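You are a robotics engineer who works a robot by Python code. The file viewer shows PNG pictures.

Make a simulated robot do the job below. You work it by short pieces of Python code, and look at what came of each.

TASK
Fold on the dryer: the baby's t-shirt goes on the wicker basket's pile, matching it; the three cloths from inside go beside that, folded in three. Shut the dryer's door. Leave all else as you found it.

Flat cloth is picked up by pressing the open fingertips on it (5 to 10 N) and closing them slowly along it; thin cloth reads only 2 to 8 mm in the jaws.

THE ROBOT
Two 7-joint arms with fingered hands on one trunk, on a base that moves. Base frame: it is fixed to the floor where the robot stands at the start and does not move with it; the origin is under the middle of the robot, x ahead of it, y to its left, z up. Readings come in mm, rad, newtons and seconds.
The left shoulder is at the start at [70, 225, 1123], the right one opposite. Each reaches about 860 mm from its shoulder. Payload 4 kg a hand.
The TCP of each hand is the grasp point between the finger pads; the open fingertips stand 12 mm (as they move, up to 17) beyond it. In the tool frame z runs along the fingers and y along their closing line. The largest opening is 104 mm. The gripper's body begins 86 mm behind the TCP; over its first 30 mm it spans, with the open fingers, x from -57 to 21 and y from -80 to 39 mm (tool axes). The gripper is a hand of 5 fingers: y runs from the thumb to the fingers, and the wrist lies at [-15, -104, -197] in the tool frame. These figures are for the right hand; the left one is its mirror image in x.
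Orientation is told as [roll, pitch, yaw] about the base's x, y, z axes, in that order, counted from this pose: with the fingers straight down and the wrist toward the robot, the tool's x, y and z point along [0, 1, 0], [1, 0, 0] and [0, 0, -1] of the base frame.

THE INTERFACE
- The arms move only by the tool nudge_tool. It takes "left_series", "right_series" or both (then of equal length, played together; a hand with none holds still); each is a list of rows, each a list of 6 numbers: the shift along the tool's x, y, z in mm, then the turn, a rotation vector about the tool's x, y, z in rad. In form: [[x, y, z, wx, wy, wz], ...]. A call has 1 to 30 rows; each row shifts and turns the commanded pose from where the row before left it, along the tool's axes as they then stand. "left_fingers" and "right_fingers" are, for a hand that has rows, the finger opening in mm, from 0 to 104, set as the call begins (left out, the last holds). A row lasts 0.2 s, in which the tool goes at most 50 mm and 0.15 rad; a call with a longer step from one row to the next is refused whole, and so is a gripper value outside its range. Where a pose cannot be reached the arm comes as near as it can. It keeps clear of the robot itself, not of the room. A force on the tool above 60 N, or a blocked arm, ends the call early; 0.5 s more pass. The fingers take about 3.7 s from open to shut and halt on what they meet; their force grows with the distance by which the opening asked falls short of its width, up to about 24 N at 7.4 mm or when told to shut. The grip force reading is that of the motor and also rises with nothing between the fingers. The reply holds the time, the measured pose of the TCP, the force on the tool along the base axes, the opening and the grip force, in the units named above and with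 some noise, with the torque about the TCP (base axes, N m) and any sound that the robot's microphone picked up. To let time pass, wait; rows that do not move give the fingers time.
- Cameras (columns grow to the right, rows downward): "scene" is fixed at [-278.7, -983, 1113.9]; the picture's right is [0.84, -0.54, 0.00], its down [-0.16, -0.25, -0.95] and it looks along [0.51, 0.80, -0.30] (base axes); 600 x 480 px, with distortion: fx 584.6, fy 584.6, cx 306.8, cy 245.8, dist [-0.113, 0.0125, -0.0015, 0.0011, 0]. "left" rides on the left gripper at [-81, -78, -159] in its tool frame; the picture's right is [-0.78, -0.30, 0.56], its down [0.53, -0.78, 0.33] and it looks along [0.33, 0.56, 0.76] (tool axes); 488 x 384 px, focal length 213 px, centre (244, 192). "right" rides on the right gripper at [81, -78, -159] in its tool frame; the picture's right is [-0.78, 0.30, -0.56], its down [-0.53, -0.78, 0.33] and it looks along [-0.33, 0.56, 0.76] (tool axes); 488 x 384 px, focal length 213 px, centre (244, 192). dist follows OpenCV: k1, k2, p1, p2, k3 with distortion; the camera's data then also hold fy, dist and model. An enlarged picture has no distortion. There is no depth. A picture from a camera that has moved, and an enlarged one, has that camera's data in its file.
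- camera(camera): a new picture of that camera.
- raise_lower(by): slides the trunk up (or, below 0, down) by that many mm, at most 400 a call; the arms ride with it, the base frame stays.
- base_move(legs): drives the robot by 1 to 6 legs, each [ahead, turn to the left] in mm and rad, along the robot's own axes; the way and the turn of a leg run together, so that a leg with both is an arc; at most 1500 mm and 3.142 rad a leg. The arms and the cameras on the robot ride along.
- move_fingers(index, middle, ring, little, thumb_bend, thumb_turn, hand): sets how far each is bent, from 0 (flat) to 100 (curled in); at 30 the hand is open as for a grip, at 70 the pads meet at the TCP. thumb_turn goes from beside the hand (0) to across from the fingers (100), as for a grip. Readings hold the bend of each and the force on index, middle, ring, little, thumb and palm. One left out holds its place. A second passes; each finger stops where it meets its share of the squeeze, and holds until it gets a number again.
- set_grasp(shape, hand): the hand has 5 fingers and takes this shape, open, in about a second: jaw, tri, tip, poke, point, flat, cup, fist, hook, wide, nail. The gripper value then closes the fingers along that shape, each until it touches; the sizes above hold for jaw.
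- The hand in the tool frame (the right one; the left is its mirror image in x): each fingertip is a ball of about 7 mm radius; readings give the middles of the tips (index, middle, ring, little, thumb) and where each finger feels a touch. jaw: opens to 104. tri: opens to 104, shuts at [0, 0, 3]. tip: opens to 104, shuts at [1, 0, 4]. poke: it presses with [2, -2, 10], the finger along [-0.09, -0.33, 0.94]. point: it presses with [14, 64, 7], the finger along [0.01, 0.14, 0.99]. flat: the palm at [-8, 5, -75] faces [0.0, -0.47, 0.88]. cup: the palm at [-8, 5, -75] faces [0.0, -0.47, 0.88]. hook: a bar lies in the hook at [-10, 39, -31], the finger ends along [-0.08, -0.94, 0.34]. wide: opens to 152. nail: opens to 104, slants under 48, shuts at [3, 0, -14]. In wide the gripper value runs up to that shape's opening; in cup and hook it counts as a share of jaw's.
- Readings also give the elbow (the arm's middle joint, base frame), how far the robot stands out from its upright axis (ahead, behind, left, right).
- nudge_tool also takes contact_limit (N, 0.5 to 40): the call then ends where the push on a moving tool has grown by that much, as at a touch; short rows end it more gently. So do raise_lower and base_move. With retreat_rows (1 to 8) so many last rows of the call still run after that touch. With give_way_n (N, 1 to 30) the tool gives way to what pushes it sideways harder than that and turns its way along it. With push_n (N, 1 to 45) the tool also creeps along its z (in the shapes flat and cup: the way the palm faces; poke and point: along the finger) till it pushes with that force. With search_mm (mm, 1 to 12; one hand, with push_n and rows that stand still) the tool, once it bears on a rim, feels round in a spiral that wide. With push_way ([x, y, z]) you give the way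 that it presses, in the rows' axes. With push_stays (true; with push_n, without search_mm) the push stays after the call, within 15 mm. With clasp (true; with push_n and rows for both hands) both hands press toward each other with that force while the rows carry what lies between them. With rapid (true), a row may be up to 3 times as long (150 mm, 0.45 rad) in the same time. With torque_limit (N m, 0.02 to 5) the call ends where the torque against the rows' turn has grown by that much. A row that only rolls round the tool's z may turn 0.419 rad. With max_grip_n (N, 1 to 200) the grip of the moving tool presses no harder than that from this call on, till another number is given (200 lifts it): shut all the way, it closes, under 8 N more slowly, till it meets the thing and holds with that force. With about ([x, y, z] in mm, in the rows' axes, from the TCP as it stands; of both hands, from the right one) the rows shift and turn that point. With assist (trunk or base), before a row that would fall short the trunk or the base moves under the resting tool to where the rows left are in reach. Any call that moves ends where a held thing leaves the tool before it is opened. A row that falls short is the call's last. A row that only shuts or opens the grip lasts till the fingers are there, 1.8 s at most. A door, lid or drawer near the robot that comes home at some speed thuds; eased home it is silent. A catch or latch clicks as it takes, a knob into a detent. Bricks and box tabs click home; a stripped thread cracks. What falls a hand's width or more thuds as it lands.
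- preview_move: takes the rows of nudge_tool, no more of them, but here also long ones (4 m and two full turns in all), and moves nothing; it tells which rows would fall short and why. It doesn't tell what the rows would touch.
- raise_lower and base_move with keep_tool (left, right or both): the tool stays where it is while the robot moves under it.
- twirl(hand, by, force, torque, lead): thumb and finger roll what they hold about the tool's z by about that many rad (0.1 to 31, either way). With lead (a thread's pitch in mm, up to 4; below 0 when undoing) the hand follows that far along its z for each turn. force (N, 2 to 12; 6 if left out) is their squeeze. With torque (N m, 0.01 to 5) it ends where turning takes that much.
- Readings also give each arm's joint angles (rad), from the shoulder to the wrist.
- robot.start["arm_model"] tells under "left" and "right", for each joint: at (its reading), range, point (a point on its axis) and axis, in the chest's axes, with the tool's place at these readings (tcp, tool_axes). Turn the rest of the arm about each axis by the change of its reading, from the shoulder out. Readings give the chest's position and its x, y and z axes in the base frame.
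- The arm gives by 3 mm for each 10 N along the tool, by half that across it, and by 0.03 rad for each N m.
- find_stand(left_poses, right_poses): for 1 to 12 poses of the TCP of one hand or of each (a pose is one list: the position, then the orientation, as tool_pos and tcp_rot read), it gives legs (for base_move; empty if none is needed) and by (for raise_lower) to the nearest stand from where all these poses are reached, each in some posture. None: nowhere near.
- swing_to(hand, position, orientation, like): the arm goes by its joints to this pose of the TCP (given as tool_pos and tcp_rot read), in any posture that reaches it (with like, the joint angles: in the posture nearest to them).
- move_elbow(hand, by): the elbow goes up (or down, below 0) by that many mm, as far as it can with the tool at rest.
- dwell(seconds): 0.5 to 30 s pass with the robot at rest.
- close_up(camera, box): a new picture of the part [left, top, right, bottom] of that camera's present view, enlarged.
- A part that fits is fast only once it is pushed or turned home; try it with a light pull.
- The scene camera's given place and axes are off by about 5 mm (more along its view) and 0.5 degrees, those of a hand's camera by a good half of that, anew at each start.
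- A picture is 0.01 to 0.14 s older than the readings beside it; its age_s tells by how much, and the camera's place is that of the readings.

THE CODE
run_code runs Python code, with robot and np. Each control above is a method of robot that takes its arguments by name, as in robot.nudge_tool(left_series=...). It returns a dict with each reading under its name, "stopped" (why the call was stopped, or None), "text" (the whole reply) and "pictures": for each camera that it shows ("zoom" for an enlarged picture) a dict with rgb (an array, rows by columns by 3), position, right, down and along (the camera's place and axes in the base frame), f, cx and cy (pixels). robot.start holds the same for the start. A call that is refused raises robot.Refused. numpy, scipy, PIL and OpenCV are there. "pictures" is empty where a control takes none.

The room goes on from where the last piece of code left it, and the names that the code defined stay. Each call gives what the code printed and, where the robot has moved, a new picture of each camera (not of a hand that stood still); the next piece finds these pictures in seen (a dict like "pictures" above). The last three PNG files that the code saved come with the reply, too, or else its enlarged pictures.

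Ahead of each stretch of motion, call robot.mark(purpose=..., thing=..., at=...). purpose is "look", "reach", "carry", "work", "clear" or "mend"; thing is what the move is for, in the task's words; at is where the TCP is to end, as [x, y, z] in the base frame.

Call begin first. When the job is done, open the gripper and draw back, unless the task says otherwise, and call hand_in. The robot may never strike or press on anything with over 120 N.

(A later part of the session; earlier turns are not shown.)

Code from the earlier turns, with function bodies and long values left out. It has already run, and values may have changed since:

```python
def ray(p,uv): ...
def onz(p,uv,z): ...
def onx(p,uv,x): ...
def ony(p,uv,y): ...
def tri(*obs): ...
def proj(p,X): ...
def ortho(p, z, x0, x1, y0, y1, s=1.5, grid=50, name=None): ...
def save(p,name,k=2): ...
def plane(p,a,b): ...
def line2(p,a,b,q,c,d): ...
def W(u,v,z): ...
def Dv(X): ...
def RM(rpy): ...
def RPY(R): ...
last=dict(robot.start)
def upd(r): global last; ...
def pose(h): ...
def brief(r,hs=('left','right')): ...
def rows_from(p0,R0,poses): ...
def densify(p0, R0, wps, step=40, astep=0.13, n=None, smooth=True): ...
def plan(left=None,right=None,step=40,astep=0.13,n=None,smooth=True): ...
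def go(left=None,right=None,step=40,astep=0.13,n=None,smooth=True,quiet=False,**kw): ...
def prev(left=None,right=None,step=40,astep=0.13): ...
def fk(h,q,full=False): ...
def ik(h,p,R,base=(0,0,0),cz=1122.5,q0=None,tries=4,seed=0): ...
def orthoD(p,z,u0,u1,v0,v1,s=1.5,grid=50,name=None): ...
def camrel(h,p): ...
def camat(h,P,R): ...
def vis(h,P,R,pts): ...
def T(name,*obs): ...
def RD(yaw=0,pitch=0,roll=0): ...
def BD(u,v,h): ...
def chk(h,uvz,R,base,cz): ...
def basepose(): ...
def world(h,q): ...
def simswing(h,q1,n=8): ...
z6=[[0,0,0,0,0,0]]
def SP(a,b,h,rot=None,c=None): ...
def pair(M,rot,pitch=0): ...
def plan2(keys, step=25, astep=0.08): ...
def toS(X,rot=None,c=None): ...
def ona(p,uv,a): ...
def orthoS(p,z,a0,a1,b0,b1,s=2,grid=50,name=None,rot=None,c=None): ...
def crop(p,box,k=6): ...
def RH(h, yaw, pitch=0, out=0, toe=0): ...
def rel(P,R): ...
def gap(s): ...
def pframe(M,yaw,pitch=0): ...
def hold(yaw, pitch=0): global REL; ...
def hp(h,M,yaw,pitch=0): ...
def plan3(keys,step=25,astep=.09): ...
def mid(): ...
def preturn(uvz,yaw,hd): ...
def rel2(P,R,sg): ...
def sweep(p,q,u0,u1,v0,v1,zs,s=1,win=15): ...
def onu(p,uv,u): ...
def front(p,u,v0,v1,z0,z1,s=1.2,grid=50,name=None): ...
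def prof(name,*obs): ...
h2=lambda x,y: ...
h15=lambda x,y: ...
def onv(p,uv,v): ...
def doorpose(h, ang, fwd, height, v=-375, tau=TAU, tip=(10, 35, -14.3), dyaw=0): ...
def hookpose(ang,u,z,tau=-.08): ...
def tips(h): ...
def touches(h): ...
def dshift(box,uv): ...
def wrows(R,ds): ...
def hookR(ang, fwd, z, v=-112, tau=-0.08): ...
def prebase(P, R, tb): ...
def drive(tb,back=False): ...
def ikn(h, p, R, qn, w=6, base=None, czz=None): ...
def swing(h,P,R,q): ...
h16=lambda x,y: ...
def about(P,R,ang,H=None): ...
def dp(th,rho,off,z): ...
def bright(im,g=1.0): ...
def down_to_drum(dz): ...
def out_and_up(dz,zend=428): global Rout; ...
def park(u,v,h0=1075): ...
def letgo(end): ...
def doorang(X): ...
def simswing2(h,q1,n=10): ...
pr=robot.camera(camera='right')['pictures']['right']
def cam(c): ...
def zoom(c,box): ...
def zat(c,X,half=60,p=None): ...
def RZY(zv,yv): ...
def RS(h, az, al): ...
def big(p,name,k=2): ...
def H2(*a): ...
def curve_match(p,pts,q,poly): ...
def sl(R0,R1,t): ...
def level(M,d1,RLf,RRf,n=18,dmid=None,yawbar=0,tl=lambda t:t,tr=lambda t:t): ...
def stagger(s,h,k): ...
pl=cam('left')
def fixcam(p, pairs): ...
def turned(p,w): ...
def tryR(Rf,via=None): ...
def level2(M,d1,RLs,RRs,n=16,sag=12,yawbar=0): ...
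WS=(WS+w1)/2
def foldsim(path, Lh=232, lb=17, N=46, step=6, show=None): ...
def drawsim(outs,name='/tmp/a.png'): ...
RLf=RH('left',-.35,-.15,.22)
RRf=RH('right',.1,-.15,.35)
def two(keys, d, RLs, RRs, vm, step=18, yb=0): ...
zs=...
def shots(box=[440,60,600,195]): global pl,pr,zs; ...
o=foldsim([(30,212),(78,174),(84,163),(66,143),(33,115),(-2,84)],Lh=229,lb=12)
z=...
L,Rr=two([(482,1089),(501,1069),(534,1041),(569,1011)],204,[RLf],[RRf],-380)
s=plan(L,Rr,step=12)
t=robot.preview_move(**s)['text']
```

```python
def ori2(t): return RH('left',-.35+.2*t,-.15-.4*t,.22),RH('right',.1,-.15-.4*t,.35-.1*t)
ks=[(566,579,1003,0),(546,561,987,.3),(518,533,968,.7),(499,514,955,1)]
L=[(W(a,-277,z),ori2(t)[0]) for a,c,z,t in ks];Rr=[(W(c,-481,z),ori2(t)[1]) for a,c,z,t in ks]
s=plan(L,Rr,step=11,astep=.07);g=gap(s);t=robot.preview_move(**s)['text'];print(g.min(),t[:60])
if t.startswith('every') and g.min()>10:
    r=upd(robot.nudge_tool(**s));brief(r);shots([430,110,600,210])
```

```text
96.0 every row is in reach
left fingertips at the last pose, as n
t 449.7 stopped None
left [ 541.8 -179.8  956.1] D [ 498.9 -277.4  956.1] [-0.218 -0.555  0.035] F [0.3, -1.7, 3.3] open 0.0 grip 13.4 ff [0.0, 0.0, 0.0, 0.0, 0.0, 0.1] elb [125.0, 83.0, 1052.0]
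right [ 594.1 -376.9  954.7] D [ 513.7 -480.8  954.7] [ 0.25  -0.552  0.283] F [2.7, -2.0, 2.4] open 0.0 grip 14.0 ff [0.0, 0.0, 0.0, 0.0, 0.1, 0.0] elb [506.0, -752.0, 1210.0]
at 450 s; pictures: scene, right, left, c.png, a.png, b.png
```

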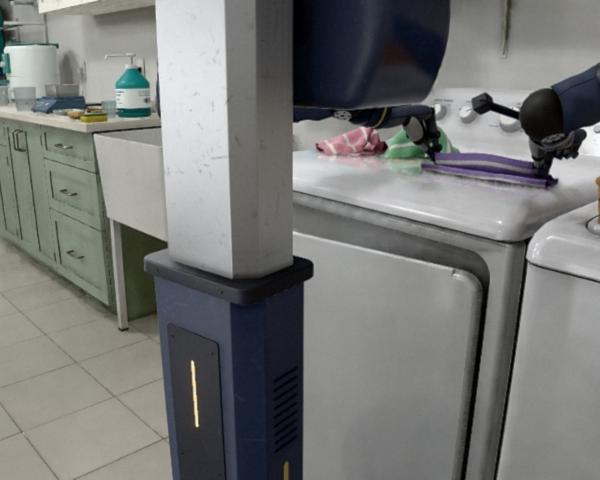

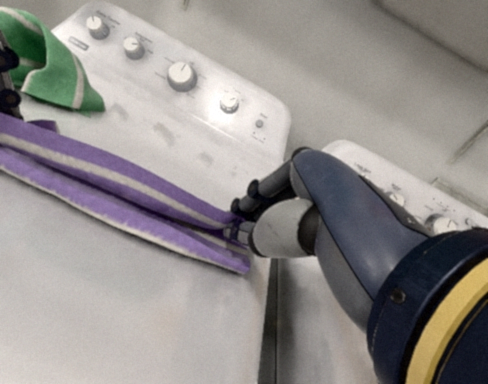

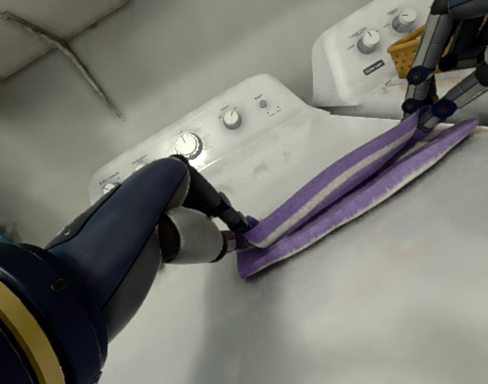

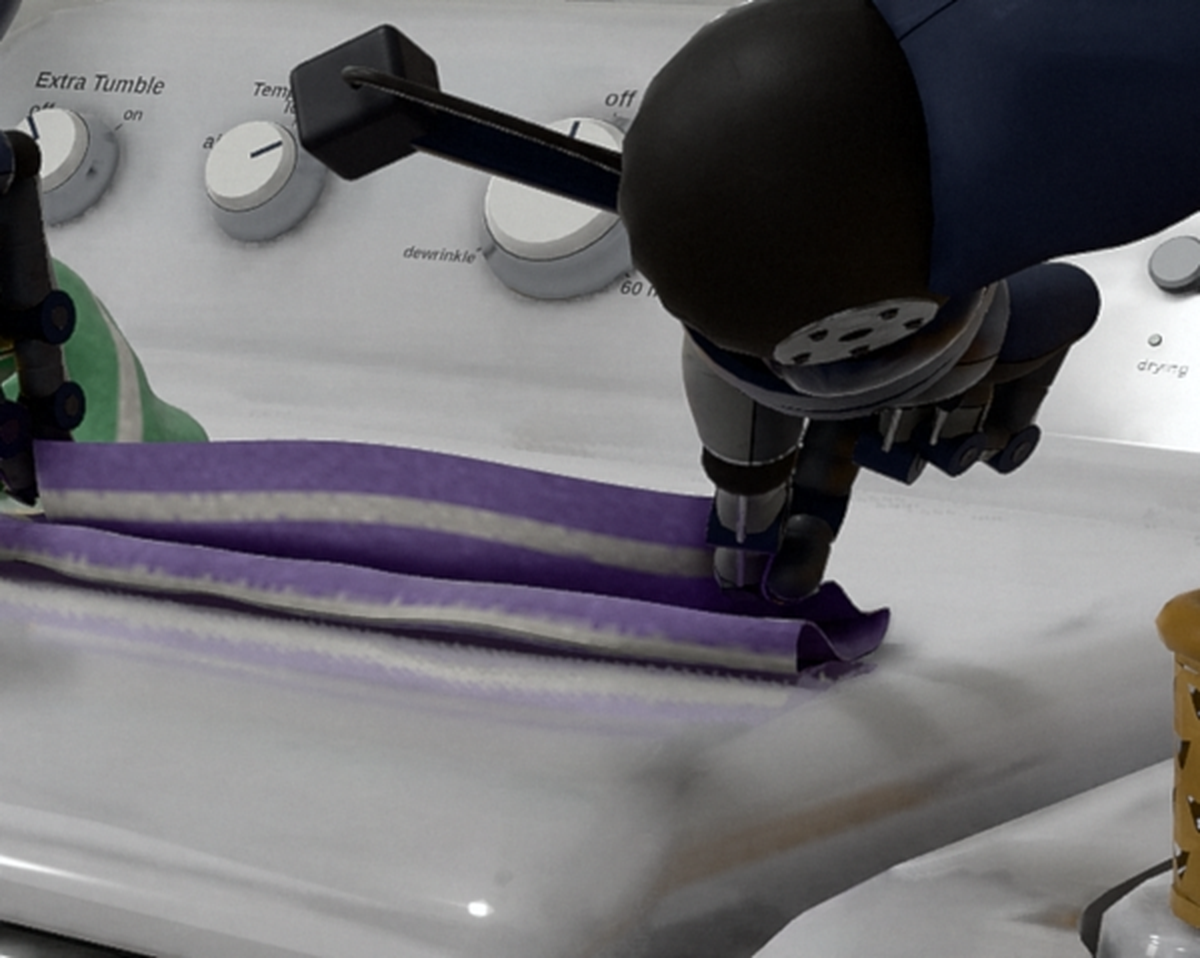

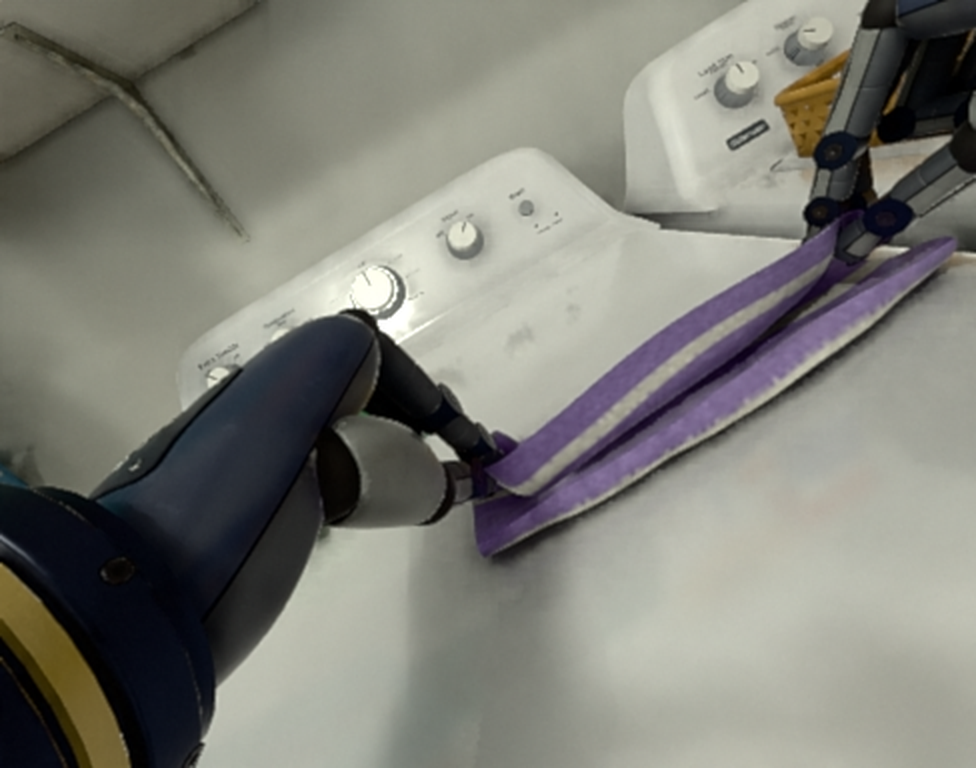

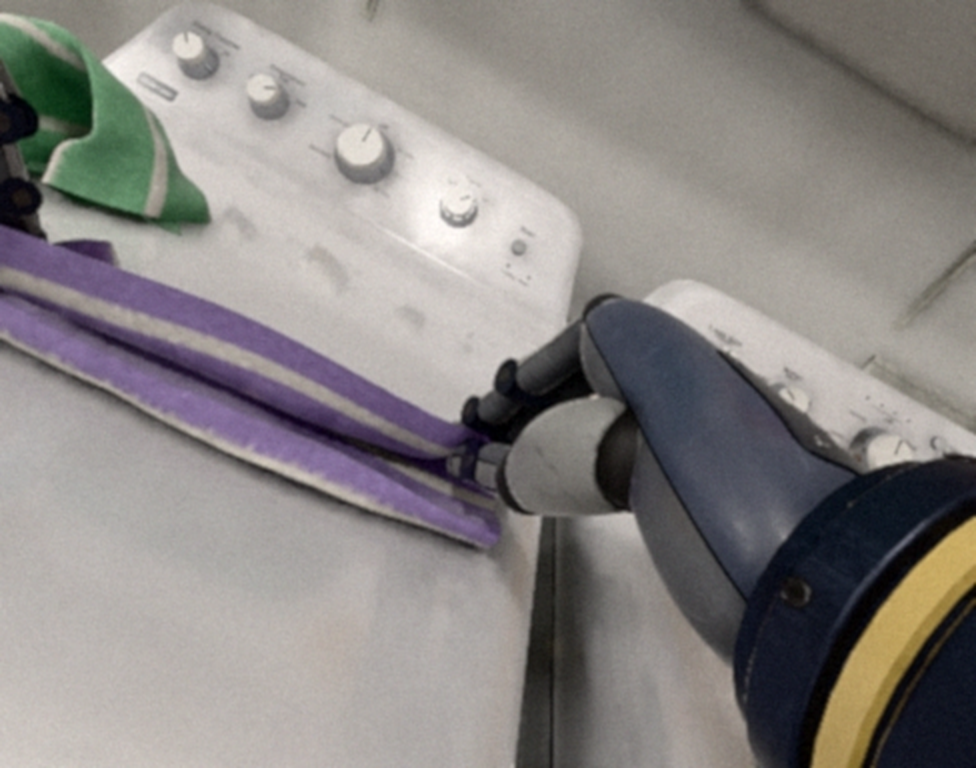

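```python
zs=turned(zoom('scene',[515,155,575,195]),WS);big(zs,'/tmp/c.png',2)
zr=zoom('right',[0,100,90,172]);big(zr,'/tmp/b.png')
zl=zoom('left',[215,195,325,285]);big(zl,'/tmp/a.png')
```

```text
at 450 s; pictures: c.png, b.png, a.png
```

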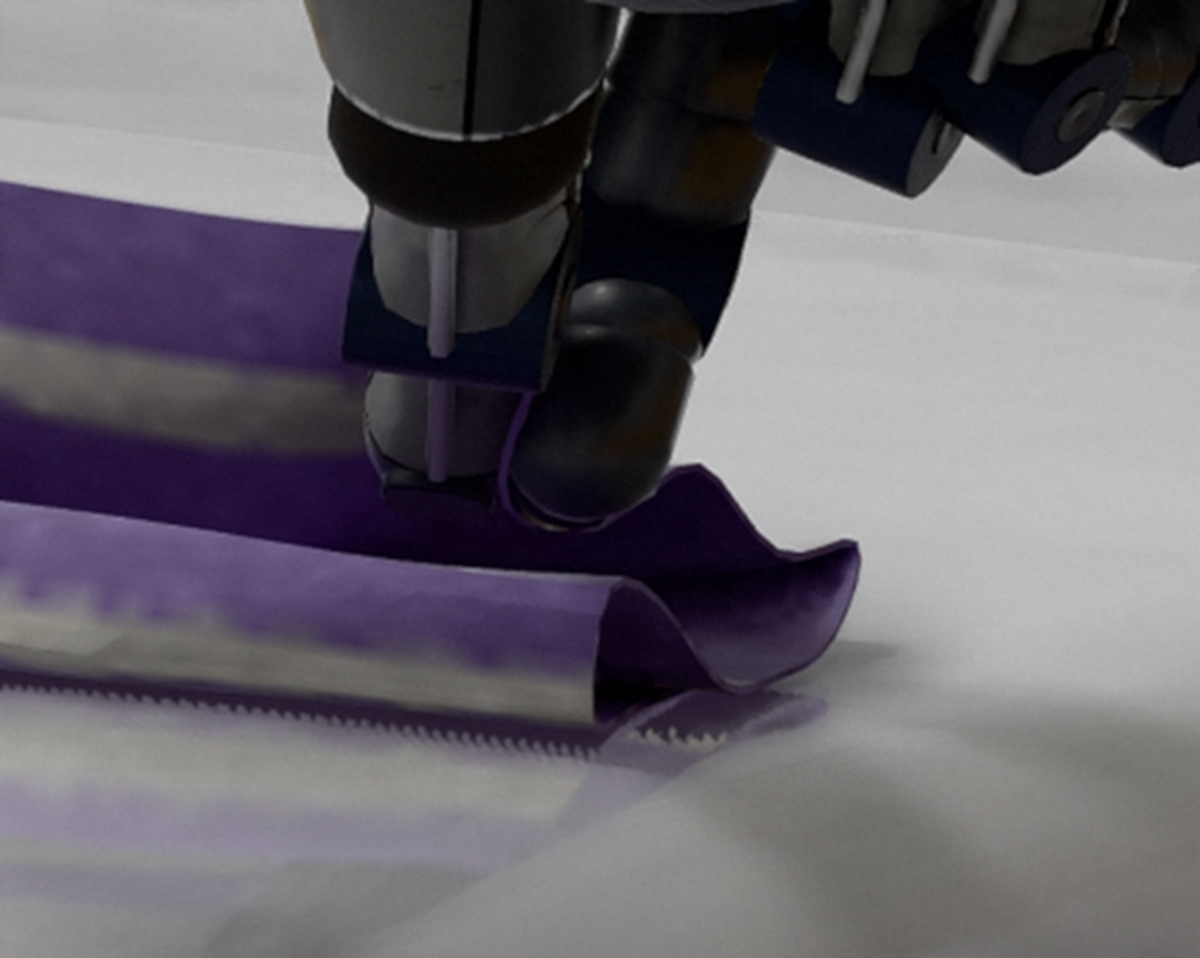

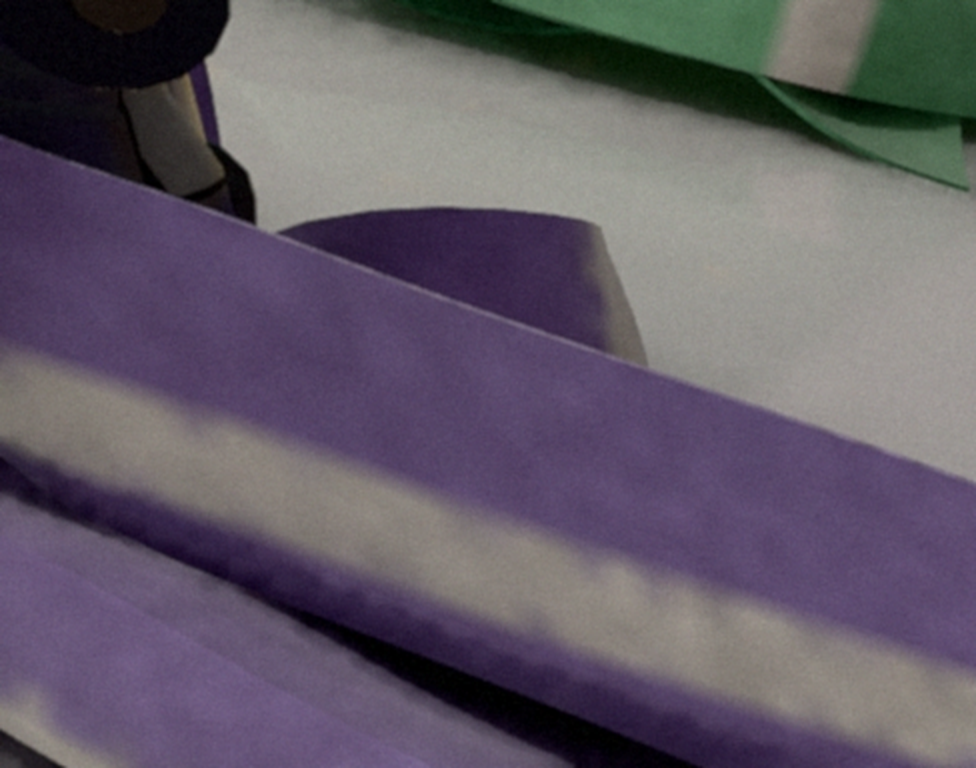

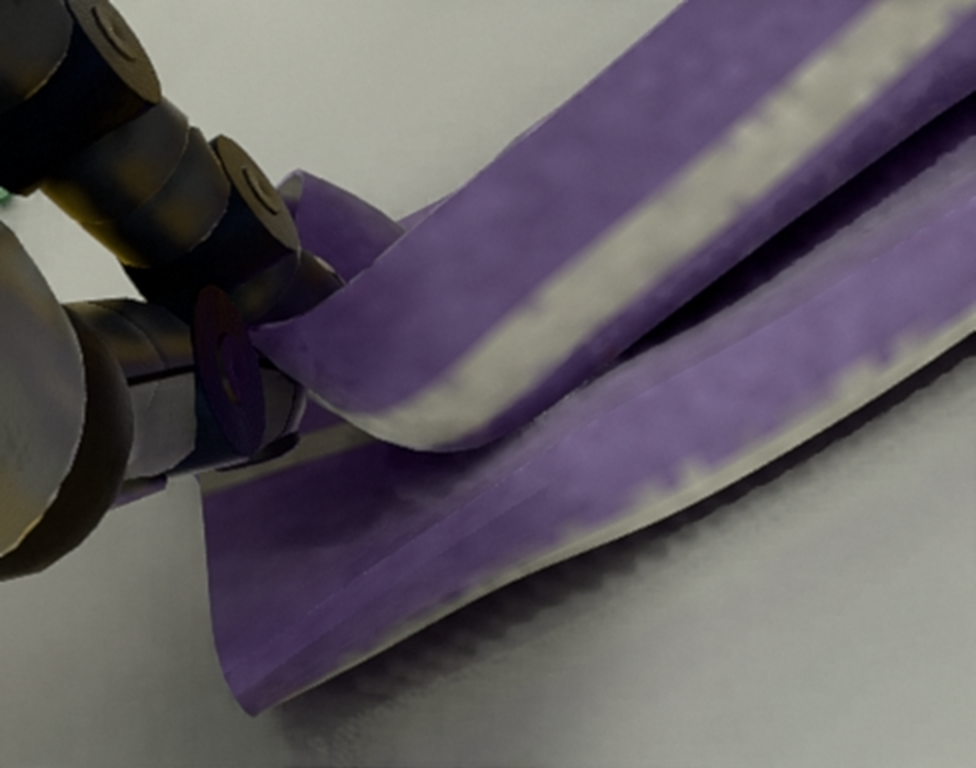

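```python
T('fold2 L',(zr,H2(600,225)),(zl,H2(297,170)))
print([Dv(onv(zs,H2(*q),-503)).round() for q in[(596,720),(600,620),(625,580),(735,690),(820,655),(858,545),(780,552),(700,465)]])
print('fold1',[Dv(onz(pl,H2(*q),930)).round() for q in[(487,556),(720,437),(955,252)]],[Dv(onz(pr,H2(*q),930)).round() for q in[(0,337),(250,465),(490,546)]])
print('top edge',[Dv(onu(zs,H2(*q),510)).round() for q in[(0,182),(360,232)]])
T('edge mid',(pl,H2(668,328)),(pr,H2(215,303)))
```

```text
fold2 L D [ 529.2 -283.8  955.1] [1.5, 1.5]
[array([ 489., -503.,  930.]), array([ 487., -503.,  939.]), array([ 491., -503.,  942.]), array([ 517., -503.,  929.]), array([ 534., -503.,  930.]), array([ 539., -503.,  940.]), array([ 522., -503.,  941.]), array([ 503., -503.,  951.])]
fold1 [array([ 479., -255.,  930.]), array([ 471., -364.,  930.]), array([ 497., -508.,  930.])] [array([ 476., -298.,  930.]), array([ 476., -400.,  930.]), array([ 497., -502.,  930.])]
top edge [array([ 510., -432.,  968.]), array([ 510., -467.,  967.])]
edge mid D [ 485.9 -366.2  979.1] [1.2, 1.2]
at 450 s; pictures: none, as the robot has not moved
```

```python
robot.mark(purpose='clear',thing='purple cloth',at=W(505,-380,1040).tolist())
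(PL,RL0),(PR,RR0)=pose('left'),pose('right')
def rel(P,R,R1,Pend):
    ps=[(P+W(0,0,1),R),(P+W(-1,0,3),R),(P+W(-2,0,5),R),(P+W(-6,0,9),R),(P+W(-14,0,18),R),(P+W(-24,0,32),R),(P+W(-28,0,50),sl(R,R1,.15))]
    Q=ps[-1][0]
    for t in(.25,.5,.75,1): ps.append((Q+(Pend-Q)*t,sl(R,R1,.15+.85*t)))
    return rows_from(P,R,ps)
s={'left_series':rel(PL,RL0,RH('left',0,0,.2),W(515,-282,1050)),'right_series':rel(PR,RR0,RH('right',.05,0,.2),W(528,-478,1050))}
g=gap(s);t=robot.preview_move(**s)['text'];print(g,t[:60])
if t.startswith('every') and g.min()>10:
    r=upd(robot.nudge_tool(**s,left_fingers=26,right_fingers=26));brief(r);shots([420,120,580,210])
    orthoD(pl,935,430,620,-540,-220,s=3,grid=20,name='/tmp/a.png');orthoD(pr,935,430,620,-540,-220,s=3,grid=20,name='/tmp/b.png')
```

```text
[95. 95. 95. 95. 95. 95. 87. 74. 61. 49. 37.] every row is in reach
left fingertips at the last pose, as n
t 453.7 stopped None
left [ 559.  -180.7 1048.9] D [ 515.7 -281.5 1048.9] [-0.201  0.005  0.187] F [-0.5, 0.0, 1.8] open 27.4 grip 0.2 ff [0.0, 0.1, 0.0, 0.0, 0.1, 0.0] elb [255.0, 70.0, 1128.0]
right [ 608.9 -372.8 1049.7] D [ 529.  -479.5 1049.7] [ 0.202 -0.007  0.237] F [0.2, -2.4, 0.5] open 27.6 grip 0.0 ff [0.0, 0.0, 0.0, 0.1, 0.1, 0.0] elb [505.0, -754.0, 1303.0]
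at 454 s; pictures: scene, right, left, c.png, a.png, b.png
```

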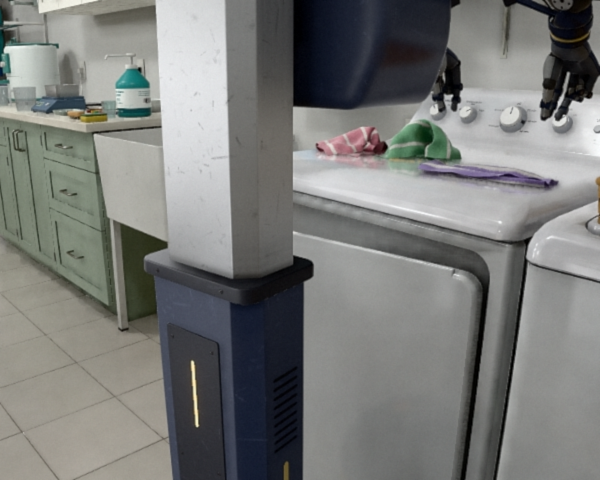

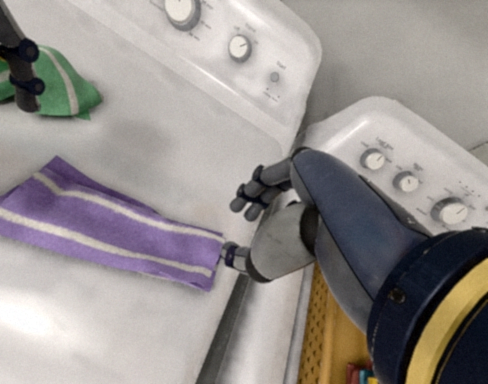

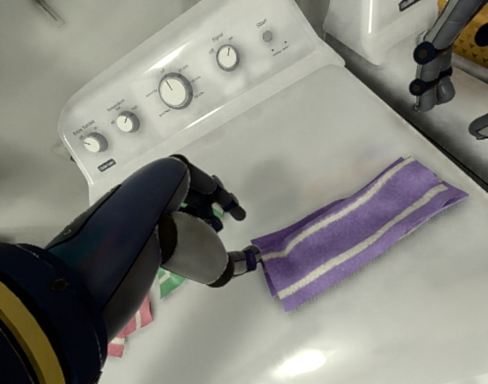

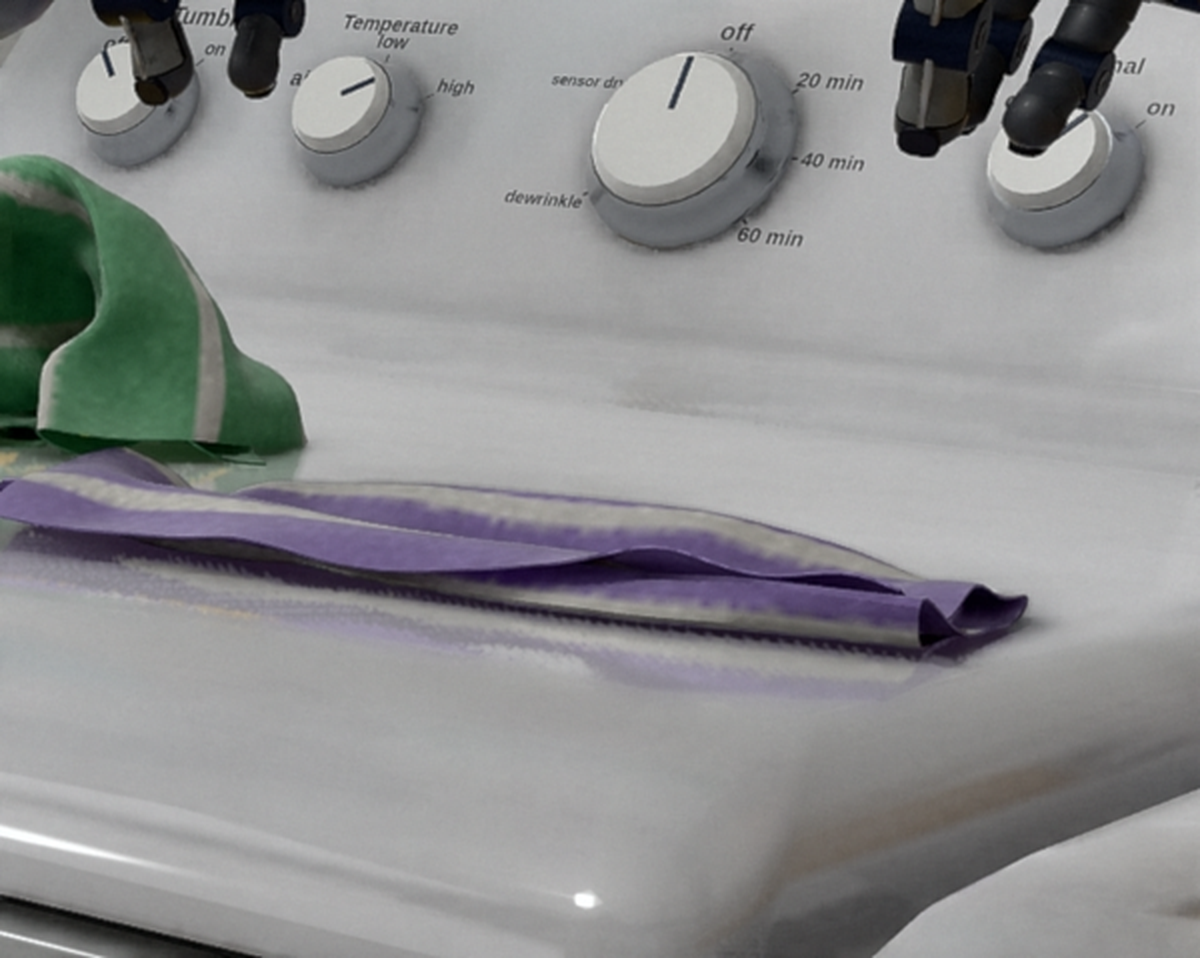

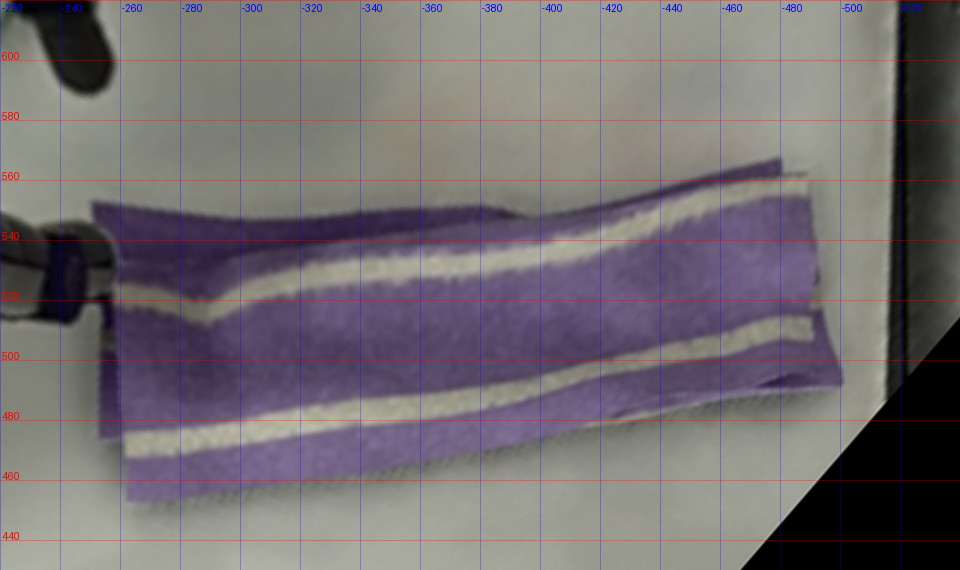

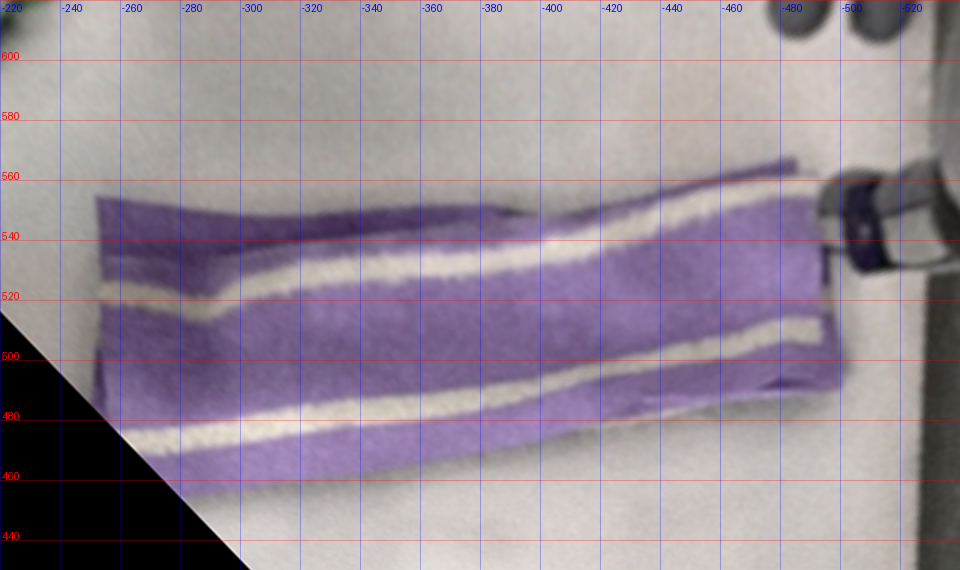

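```python
robot.mark(purpose='reach',thing='purple cloth',at=W(514,-373,945).tolist())
upd(robot.set_grasp(shape='tri',hand='left'))
yb=.11;RLc=RH('left',yb,0,.05,.35);RRc=RH('right',yb,0,.05,.35)
s=plan([(W(507,-287,990),RLc),(W(506,-289,958),RLc)],[(W(524,-461,990),RRc),(W(523,-458,958),RRc)],step=16,astep=.08)
g=gap(s);t=robot.preview_move(**s)['text'];print(g,t[:60])
if t.startswith('every') and g.min()>10:
    r=upd(robot.nudge_tool(**s,left_fingers=42,right_fingers=42));brief(r);shots([420,120,580,210])
    print(tips('left')[[0,1,4]],tips('right')[[0,1,4]])
```

```text
[36. 32. 30. 28. 26. 25. 23. 20.] every row is in reach
left fingertips at the last pose, as n
t 457.4 stopped None
left [ 551.1 -190.1  957.9] D [ 506.2 -289.2  957.9] [-0.047  0.002 -0.049] F [-0.3, -0.6, 1.6] open 42.0 grip 0.0 ff [0.1, 0.0, 0.0, 0.0, 0.0, 0.0] elb [240.0, 64.0, 1101.0]
right [ 598.1 -352.   959.8] D [ 522.2 -457.1  959.8] [0.052 0.004 0.646] F [0.0, -2.0, 0.5] open 41.7 grip 0.1 ff [0.1, 0.0, 0.1, 0.1, 0.0, 0.0] elb [524.0, -723.0, 1272.0]
[[ 530.7 -303.6  954.4]
 [ 534.9 -288.2  953.5]
 [ 477.6 -282.6  954.9]] [[ 542.5 -436.3  956. ]
 [ 551.4 -452.6  955.8]
 [ 496.5 -469.7  956.4]]
at 457 s; pictures: scene, right, left, c.png, a.png, b.png
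```

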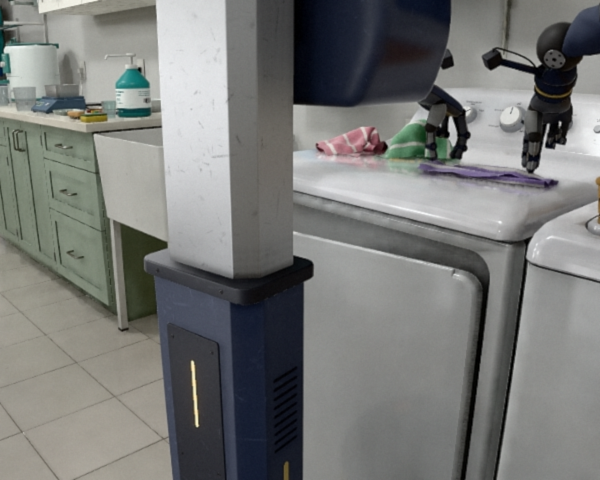

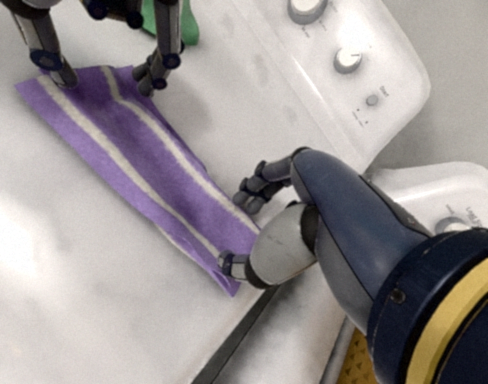

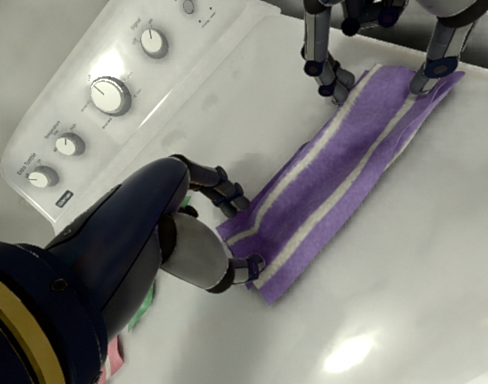

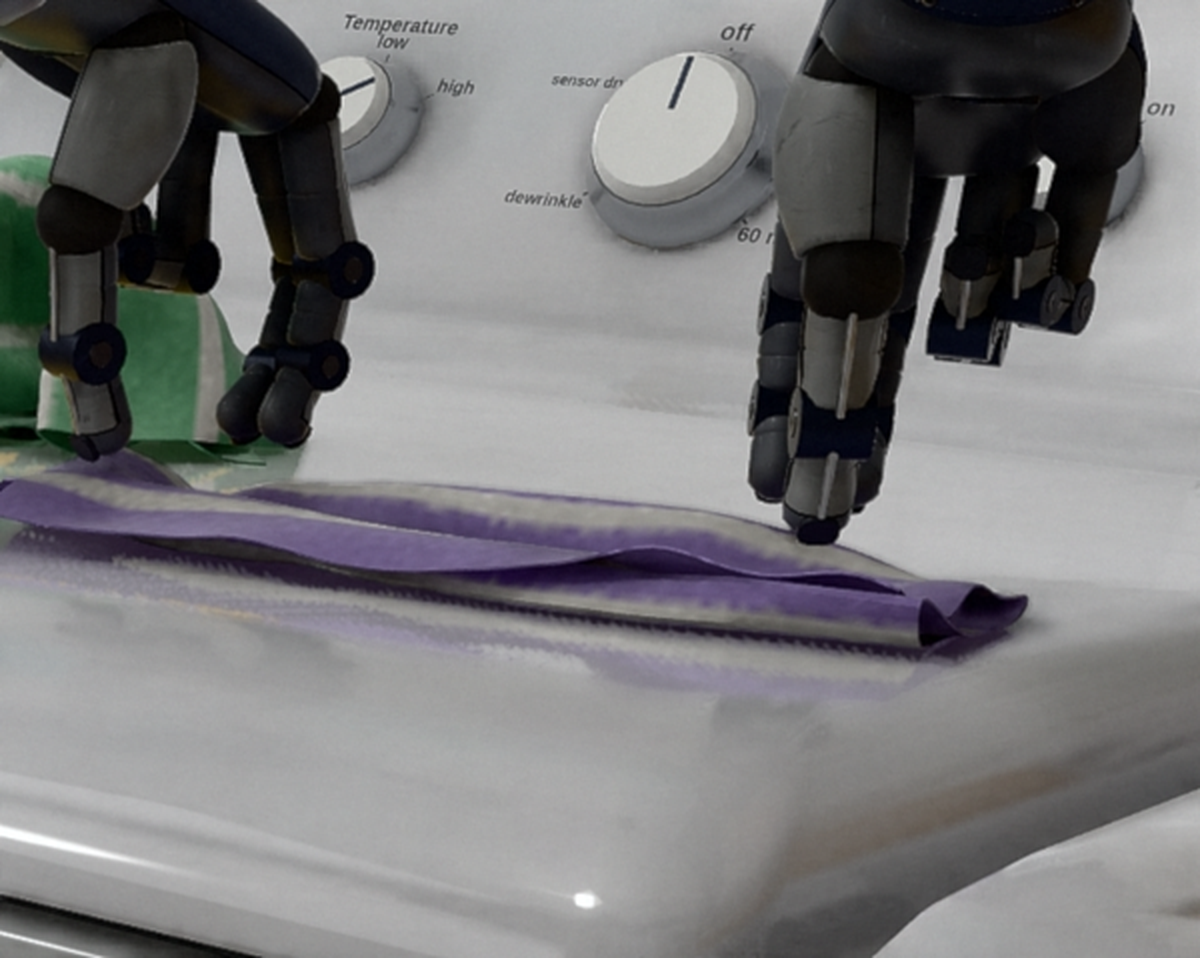

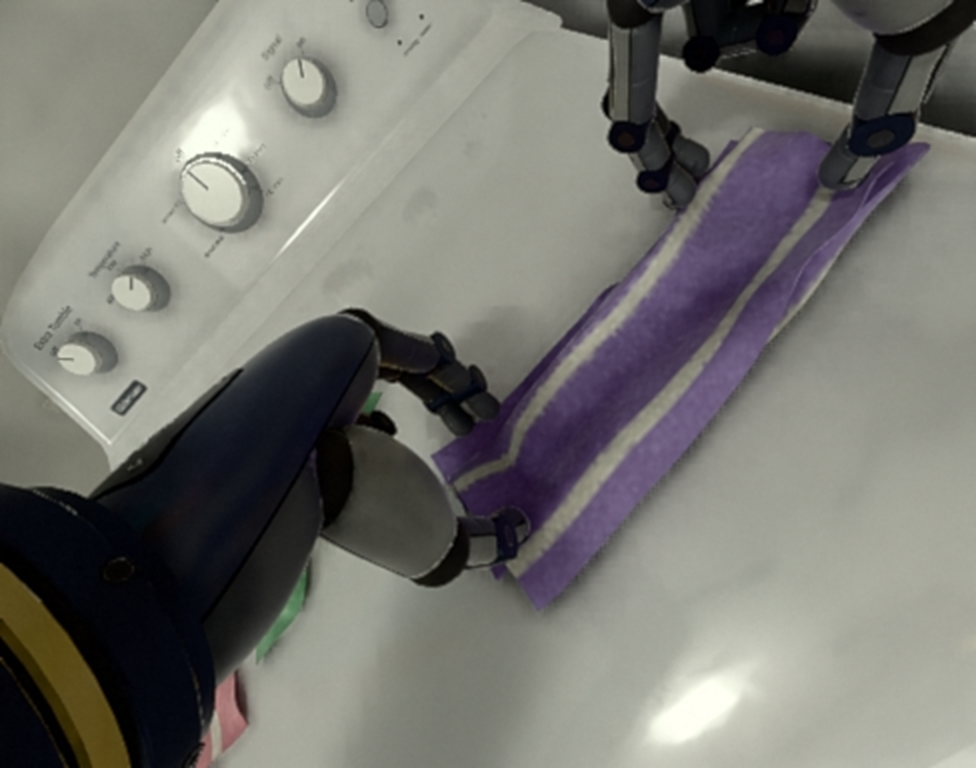

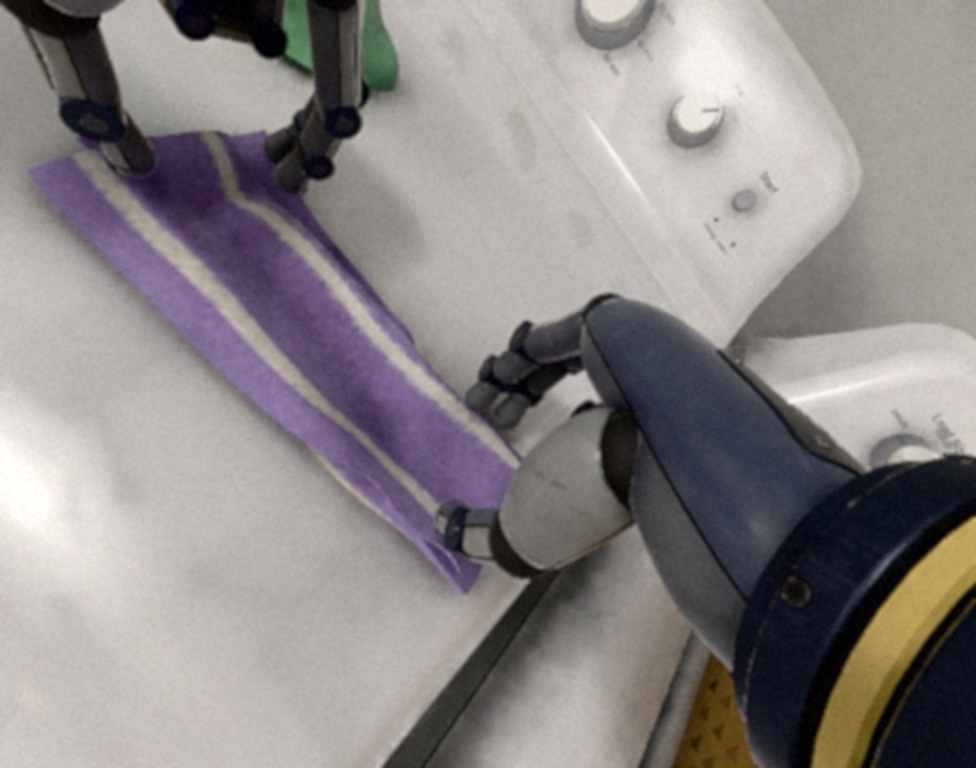

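```python
dn=[[0,0,7,0,0,0],[0,0,6,0,0,0]]
r=upd(robot.nudge_tool(left_series=dn+z6*7,right_series=dn+z6*7,push_n=9));brief(r);shots([420,120,580,210])
```

```text
t 459.7 stopped None
left [ 550.5 -191.3  937.3] D [ 505.3 -290.3  937.3] [-0.047  0.    -0.051] F [0.4, 0.5, 4.7] open 42.1 grip 0.0 ff [0.0, 0.0, 0.0, 0.0, 0.1, 0.0] elb [235.0, 61.0, 1092.0]
right [ 597.5 -351.   938.3] D [ 521.8 -456.   938.3] [ 0.052 -0.002  0.646] F [-0.7, -2.1, 8.9] open 41.5 grip 0.0 ff [0.0, 0.0, 0.0, 0.0, 0.0, 0.0] elb [525.0, -719.0, 1257.0]
at 460 s; pictures: scene, right, left, c.png, a.png, b.png
```

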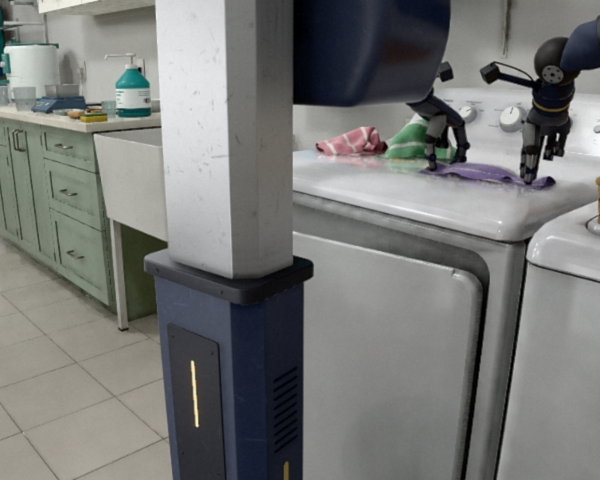

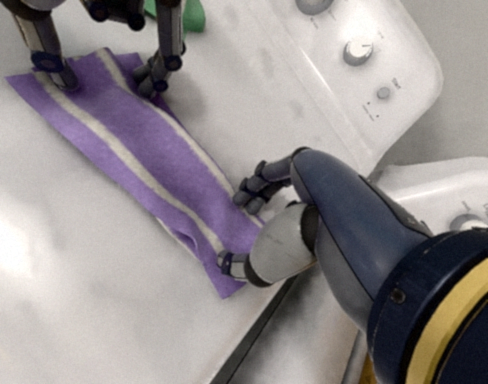

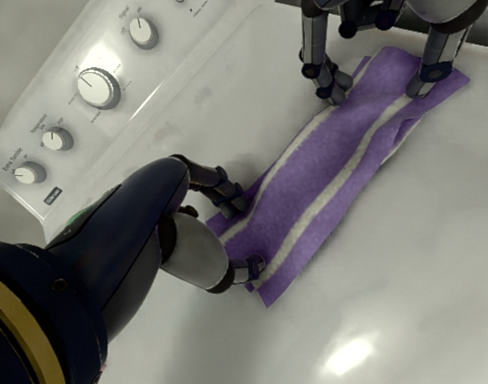

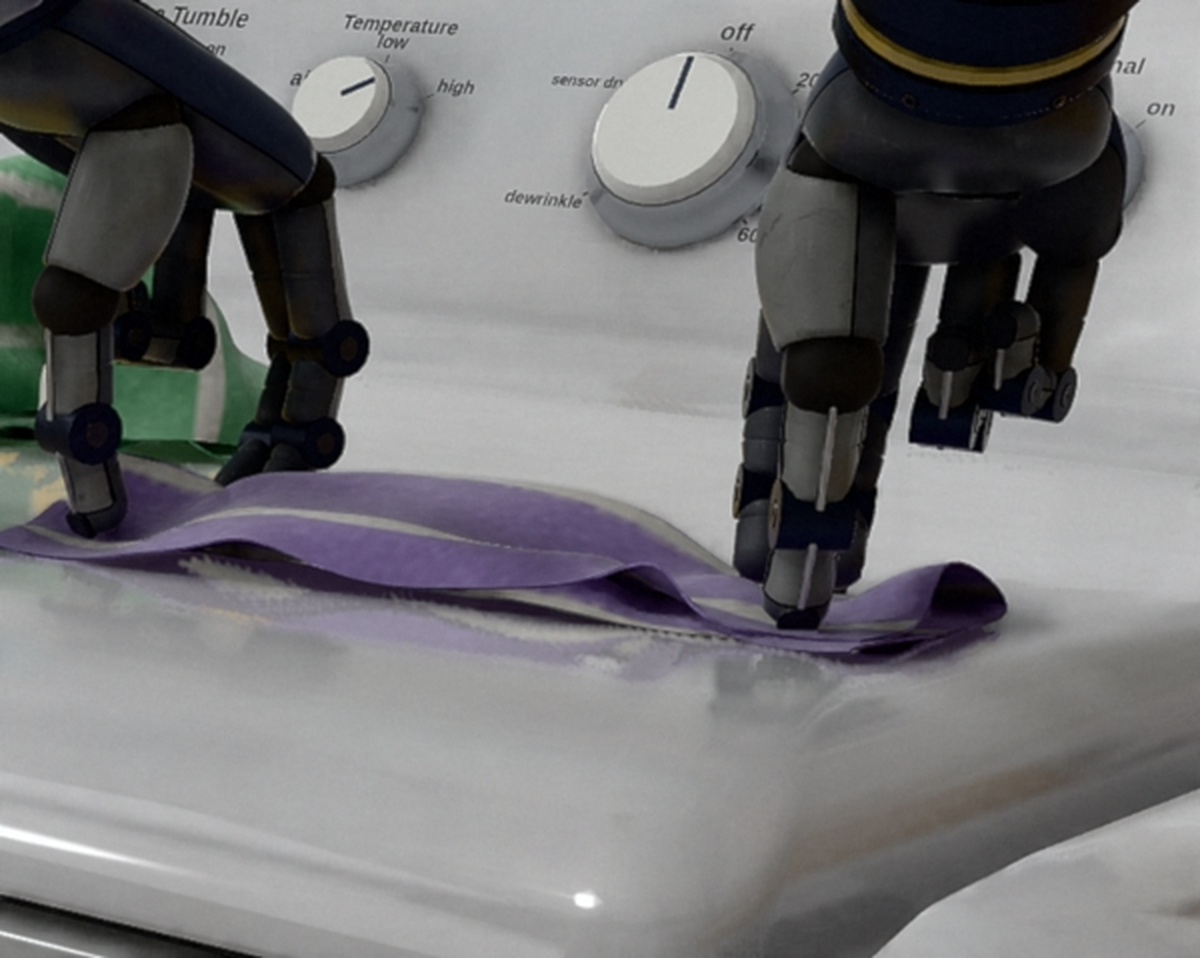

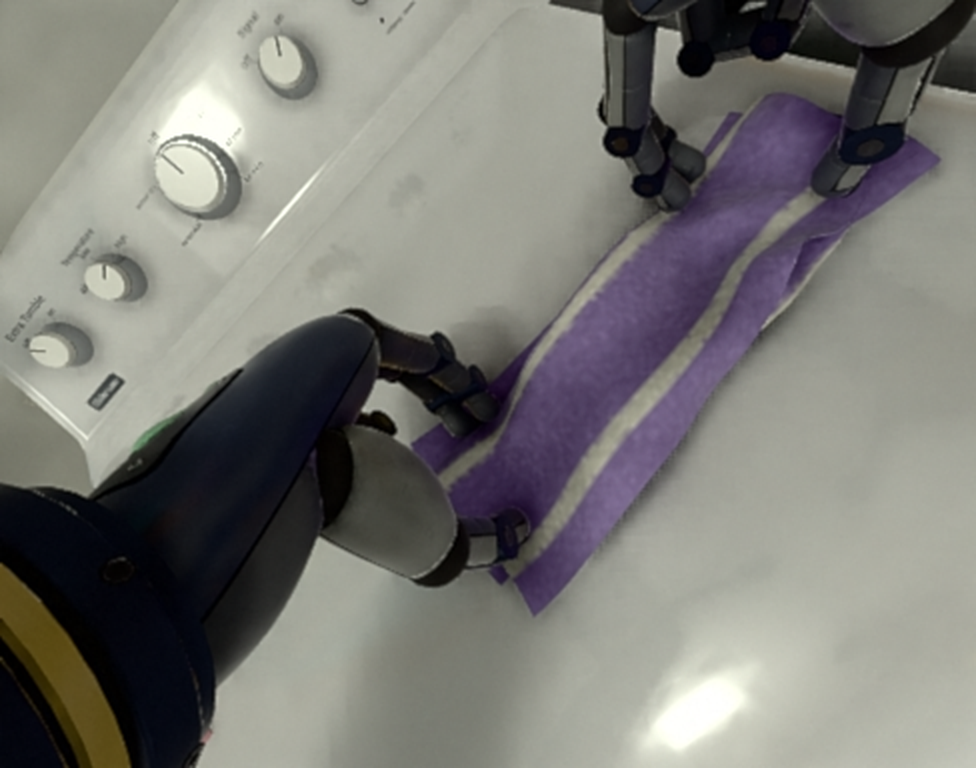

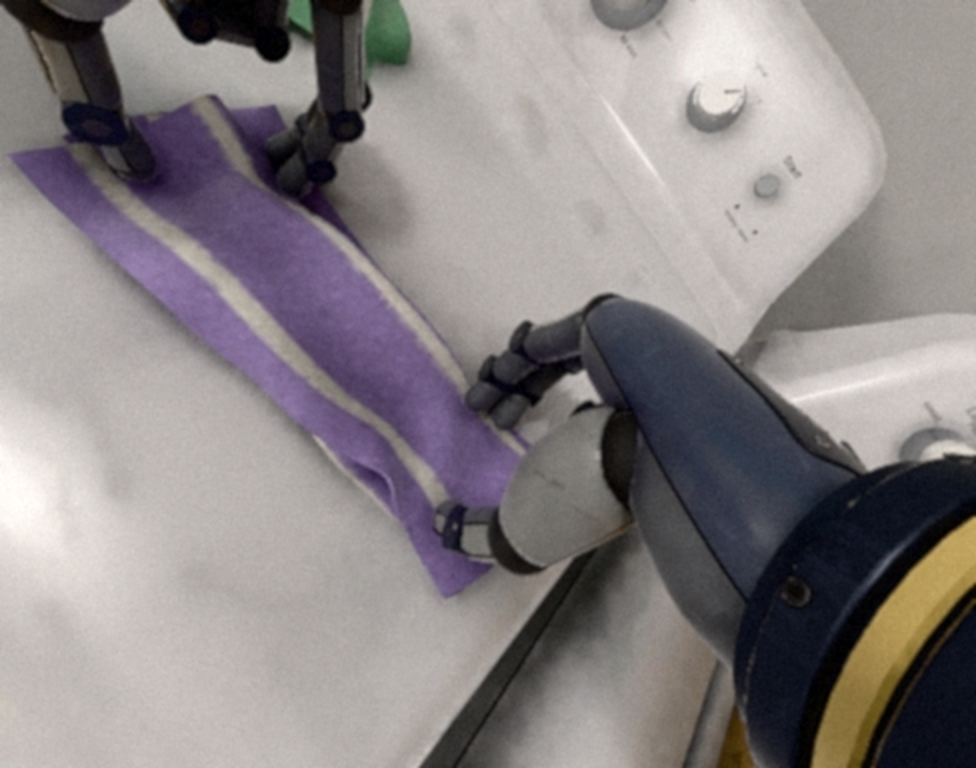

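```python
r=upd(robot.nudge_tool(left_series=z6*4,right_series=z6*4,push_n=9));print(last['left_wrist_force'],last['right_wrist_force'])
r=upd(robot.nudge_tool(left_series=z6*8,right_series=z6*8,push_n=9,left_fingers=0,right_fingers=0));brief(r)
robot.mark(purpose='carry',thing='purple cloth',at=W(600,-790,945).tolist())
M=hold(yb)
s=plan3([(M,yb),(M+W(0,0,15),yb),(M+W(0,0,130),yb)],step=16)
r=upd(robot.nudge_tool(**s));brief(r);shots([420,40,580,190]);print(last['right_fingertips'],last['left_fingertips'])
```

```text
[0.6, 1.4, 9.2] [-1.0, -2.1, 9.7]
t 464.7 stopped None
left [ 550.9 -192.1  937.6] D [ 505.6 -291.2  937.6] [-0.051 -0.003 -0.051] F [-0.7, -1.1, 9.2] open 0.0 grip 13.7 ff [0.0, 0.1, 0.0, 0.0, 0.0, 0.0] elb [235.0, 60.0, 1091.0]
right [ 596.2 -350.1  940.1] D [ 520.7 -454.8  940.1] [0.056 0.    0.646] F [0.2, -2.6, 9.3] open 0.0 grip 13.9 ff [0.1, 0.1, 0.0, 0.0, 0.0, 0.0] elb [526.0, -719.0, 1258.0]
t 466.9 stopped None
left [ 550.  -191.7 1064. ] D [ 504.8 -290.6 1064. ] [-0.049 -0.002 -0.047] F [1.2, -2.2, 1.2] open 0.0 grip 14.3 ff [0.0, 0.0, 0.1, 0.0, 0.0, 0.1] elb [270.0, 67.0, 1146.0]
right [ 596.6 -350.7 1066. ] D [ 521.  -455.5 1066. ] [0.054 0.004 0.644] F [-2.6, 0.2, 1.5] open 0.0 grip 14.0 ff [0.1, 0.0, 0.0, 0.0, 0.1, 0.0] elb [510.0, -737.0, 1324.0]
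[[10.3, 0.6, 3.9], [-7.3, 1.9, 3.6], [-24.8, -5.2, -65.6], [-37.7, -5.2, -69.2], [1.3, -13.2, 4.4]] [[-10.5, 3.3, 4.3], [5.5, 2.8, 3.5], [25.3, -4.1, -65.8], [37.4, -5.6, -71.1], [-0.9, -12.1, 2.6]]
at 467 s; pictures: scene, right, left, c.png, a.png, b.png
```

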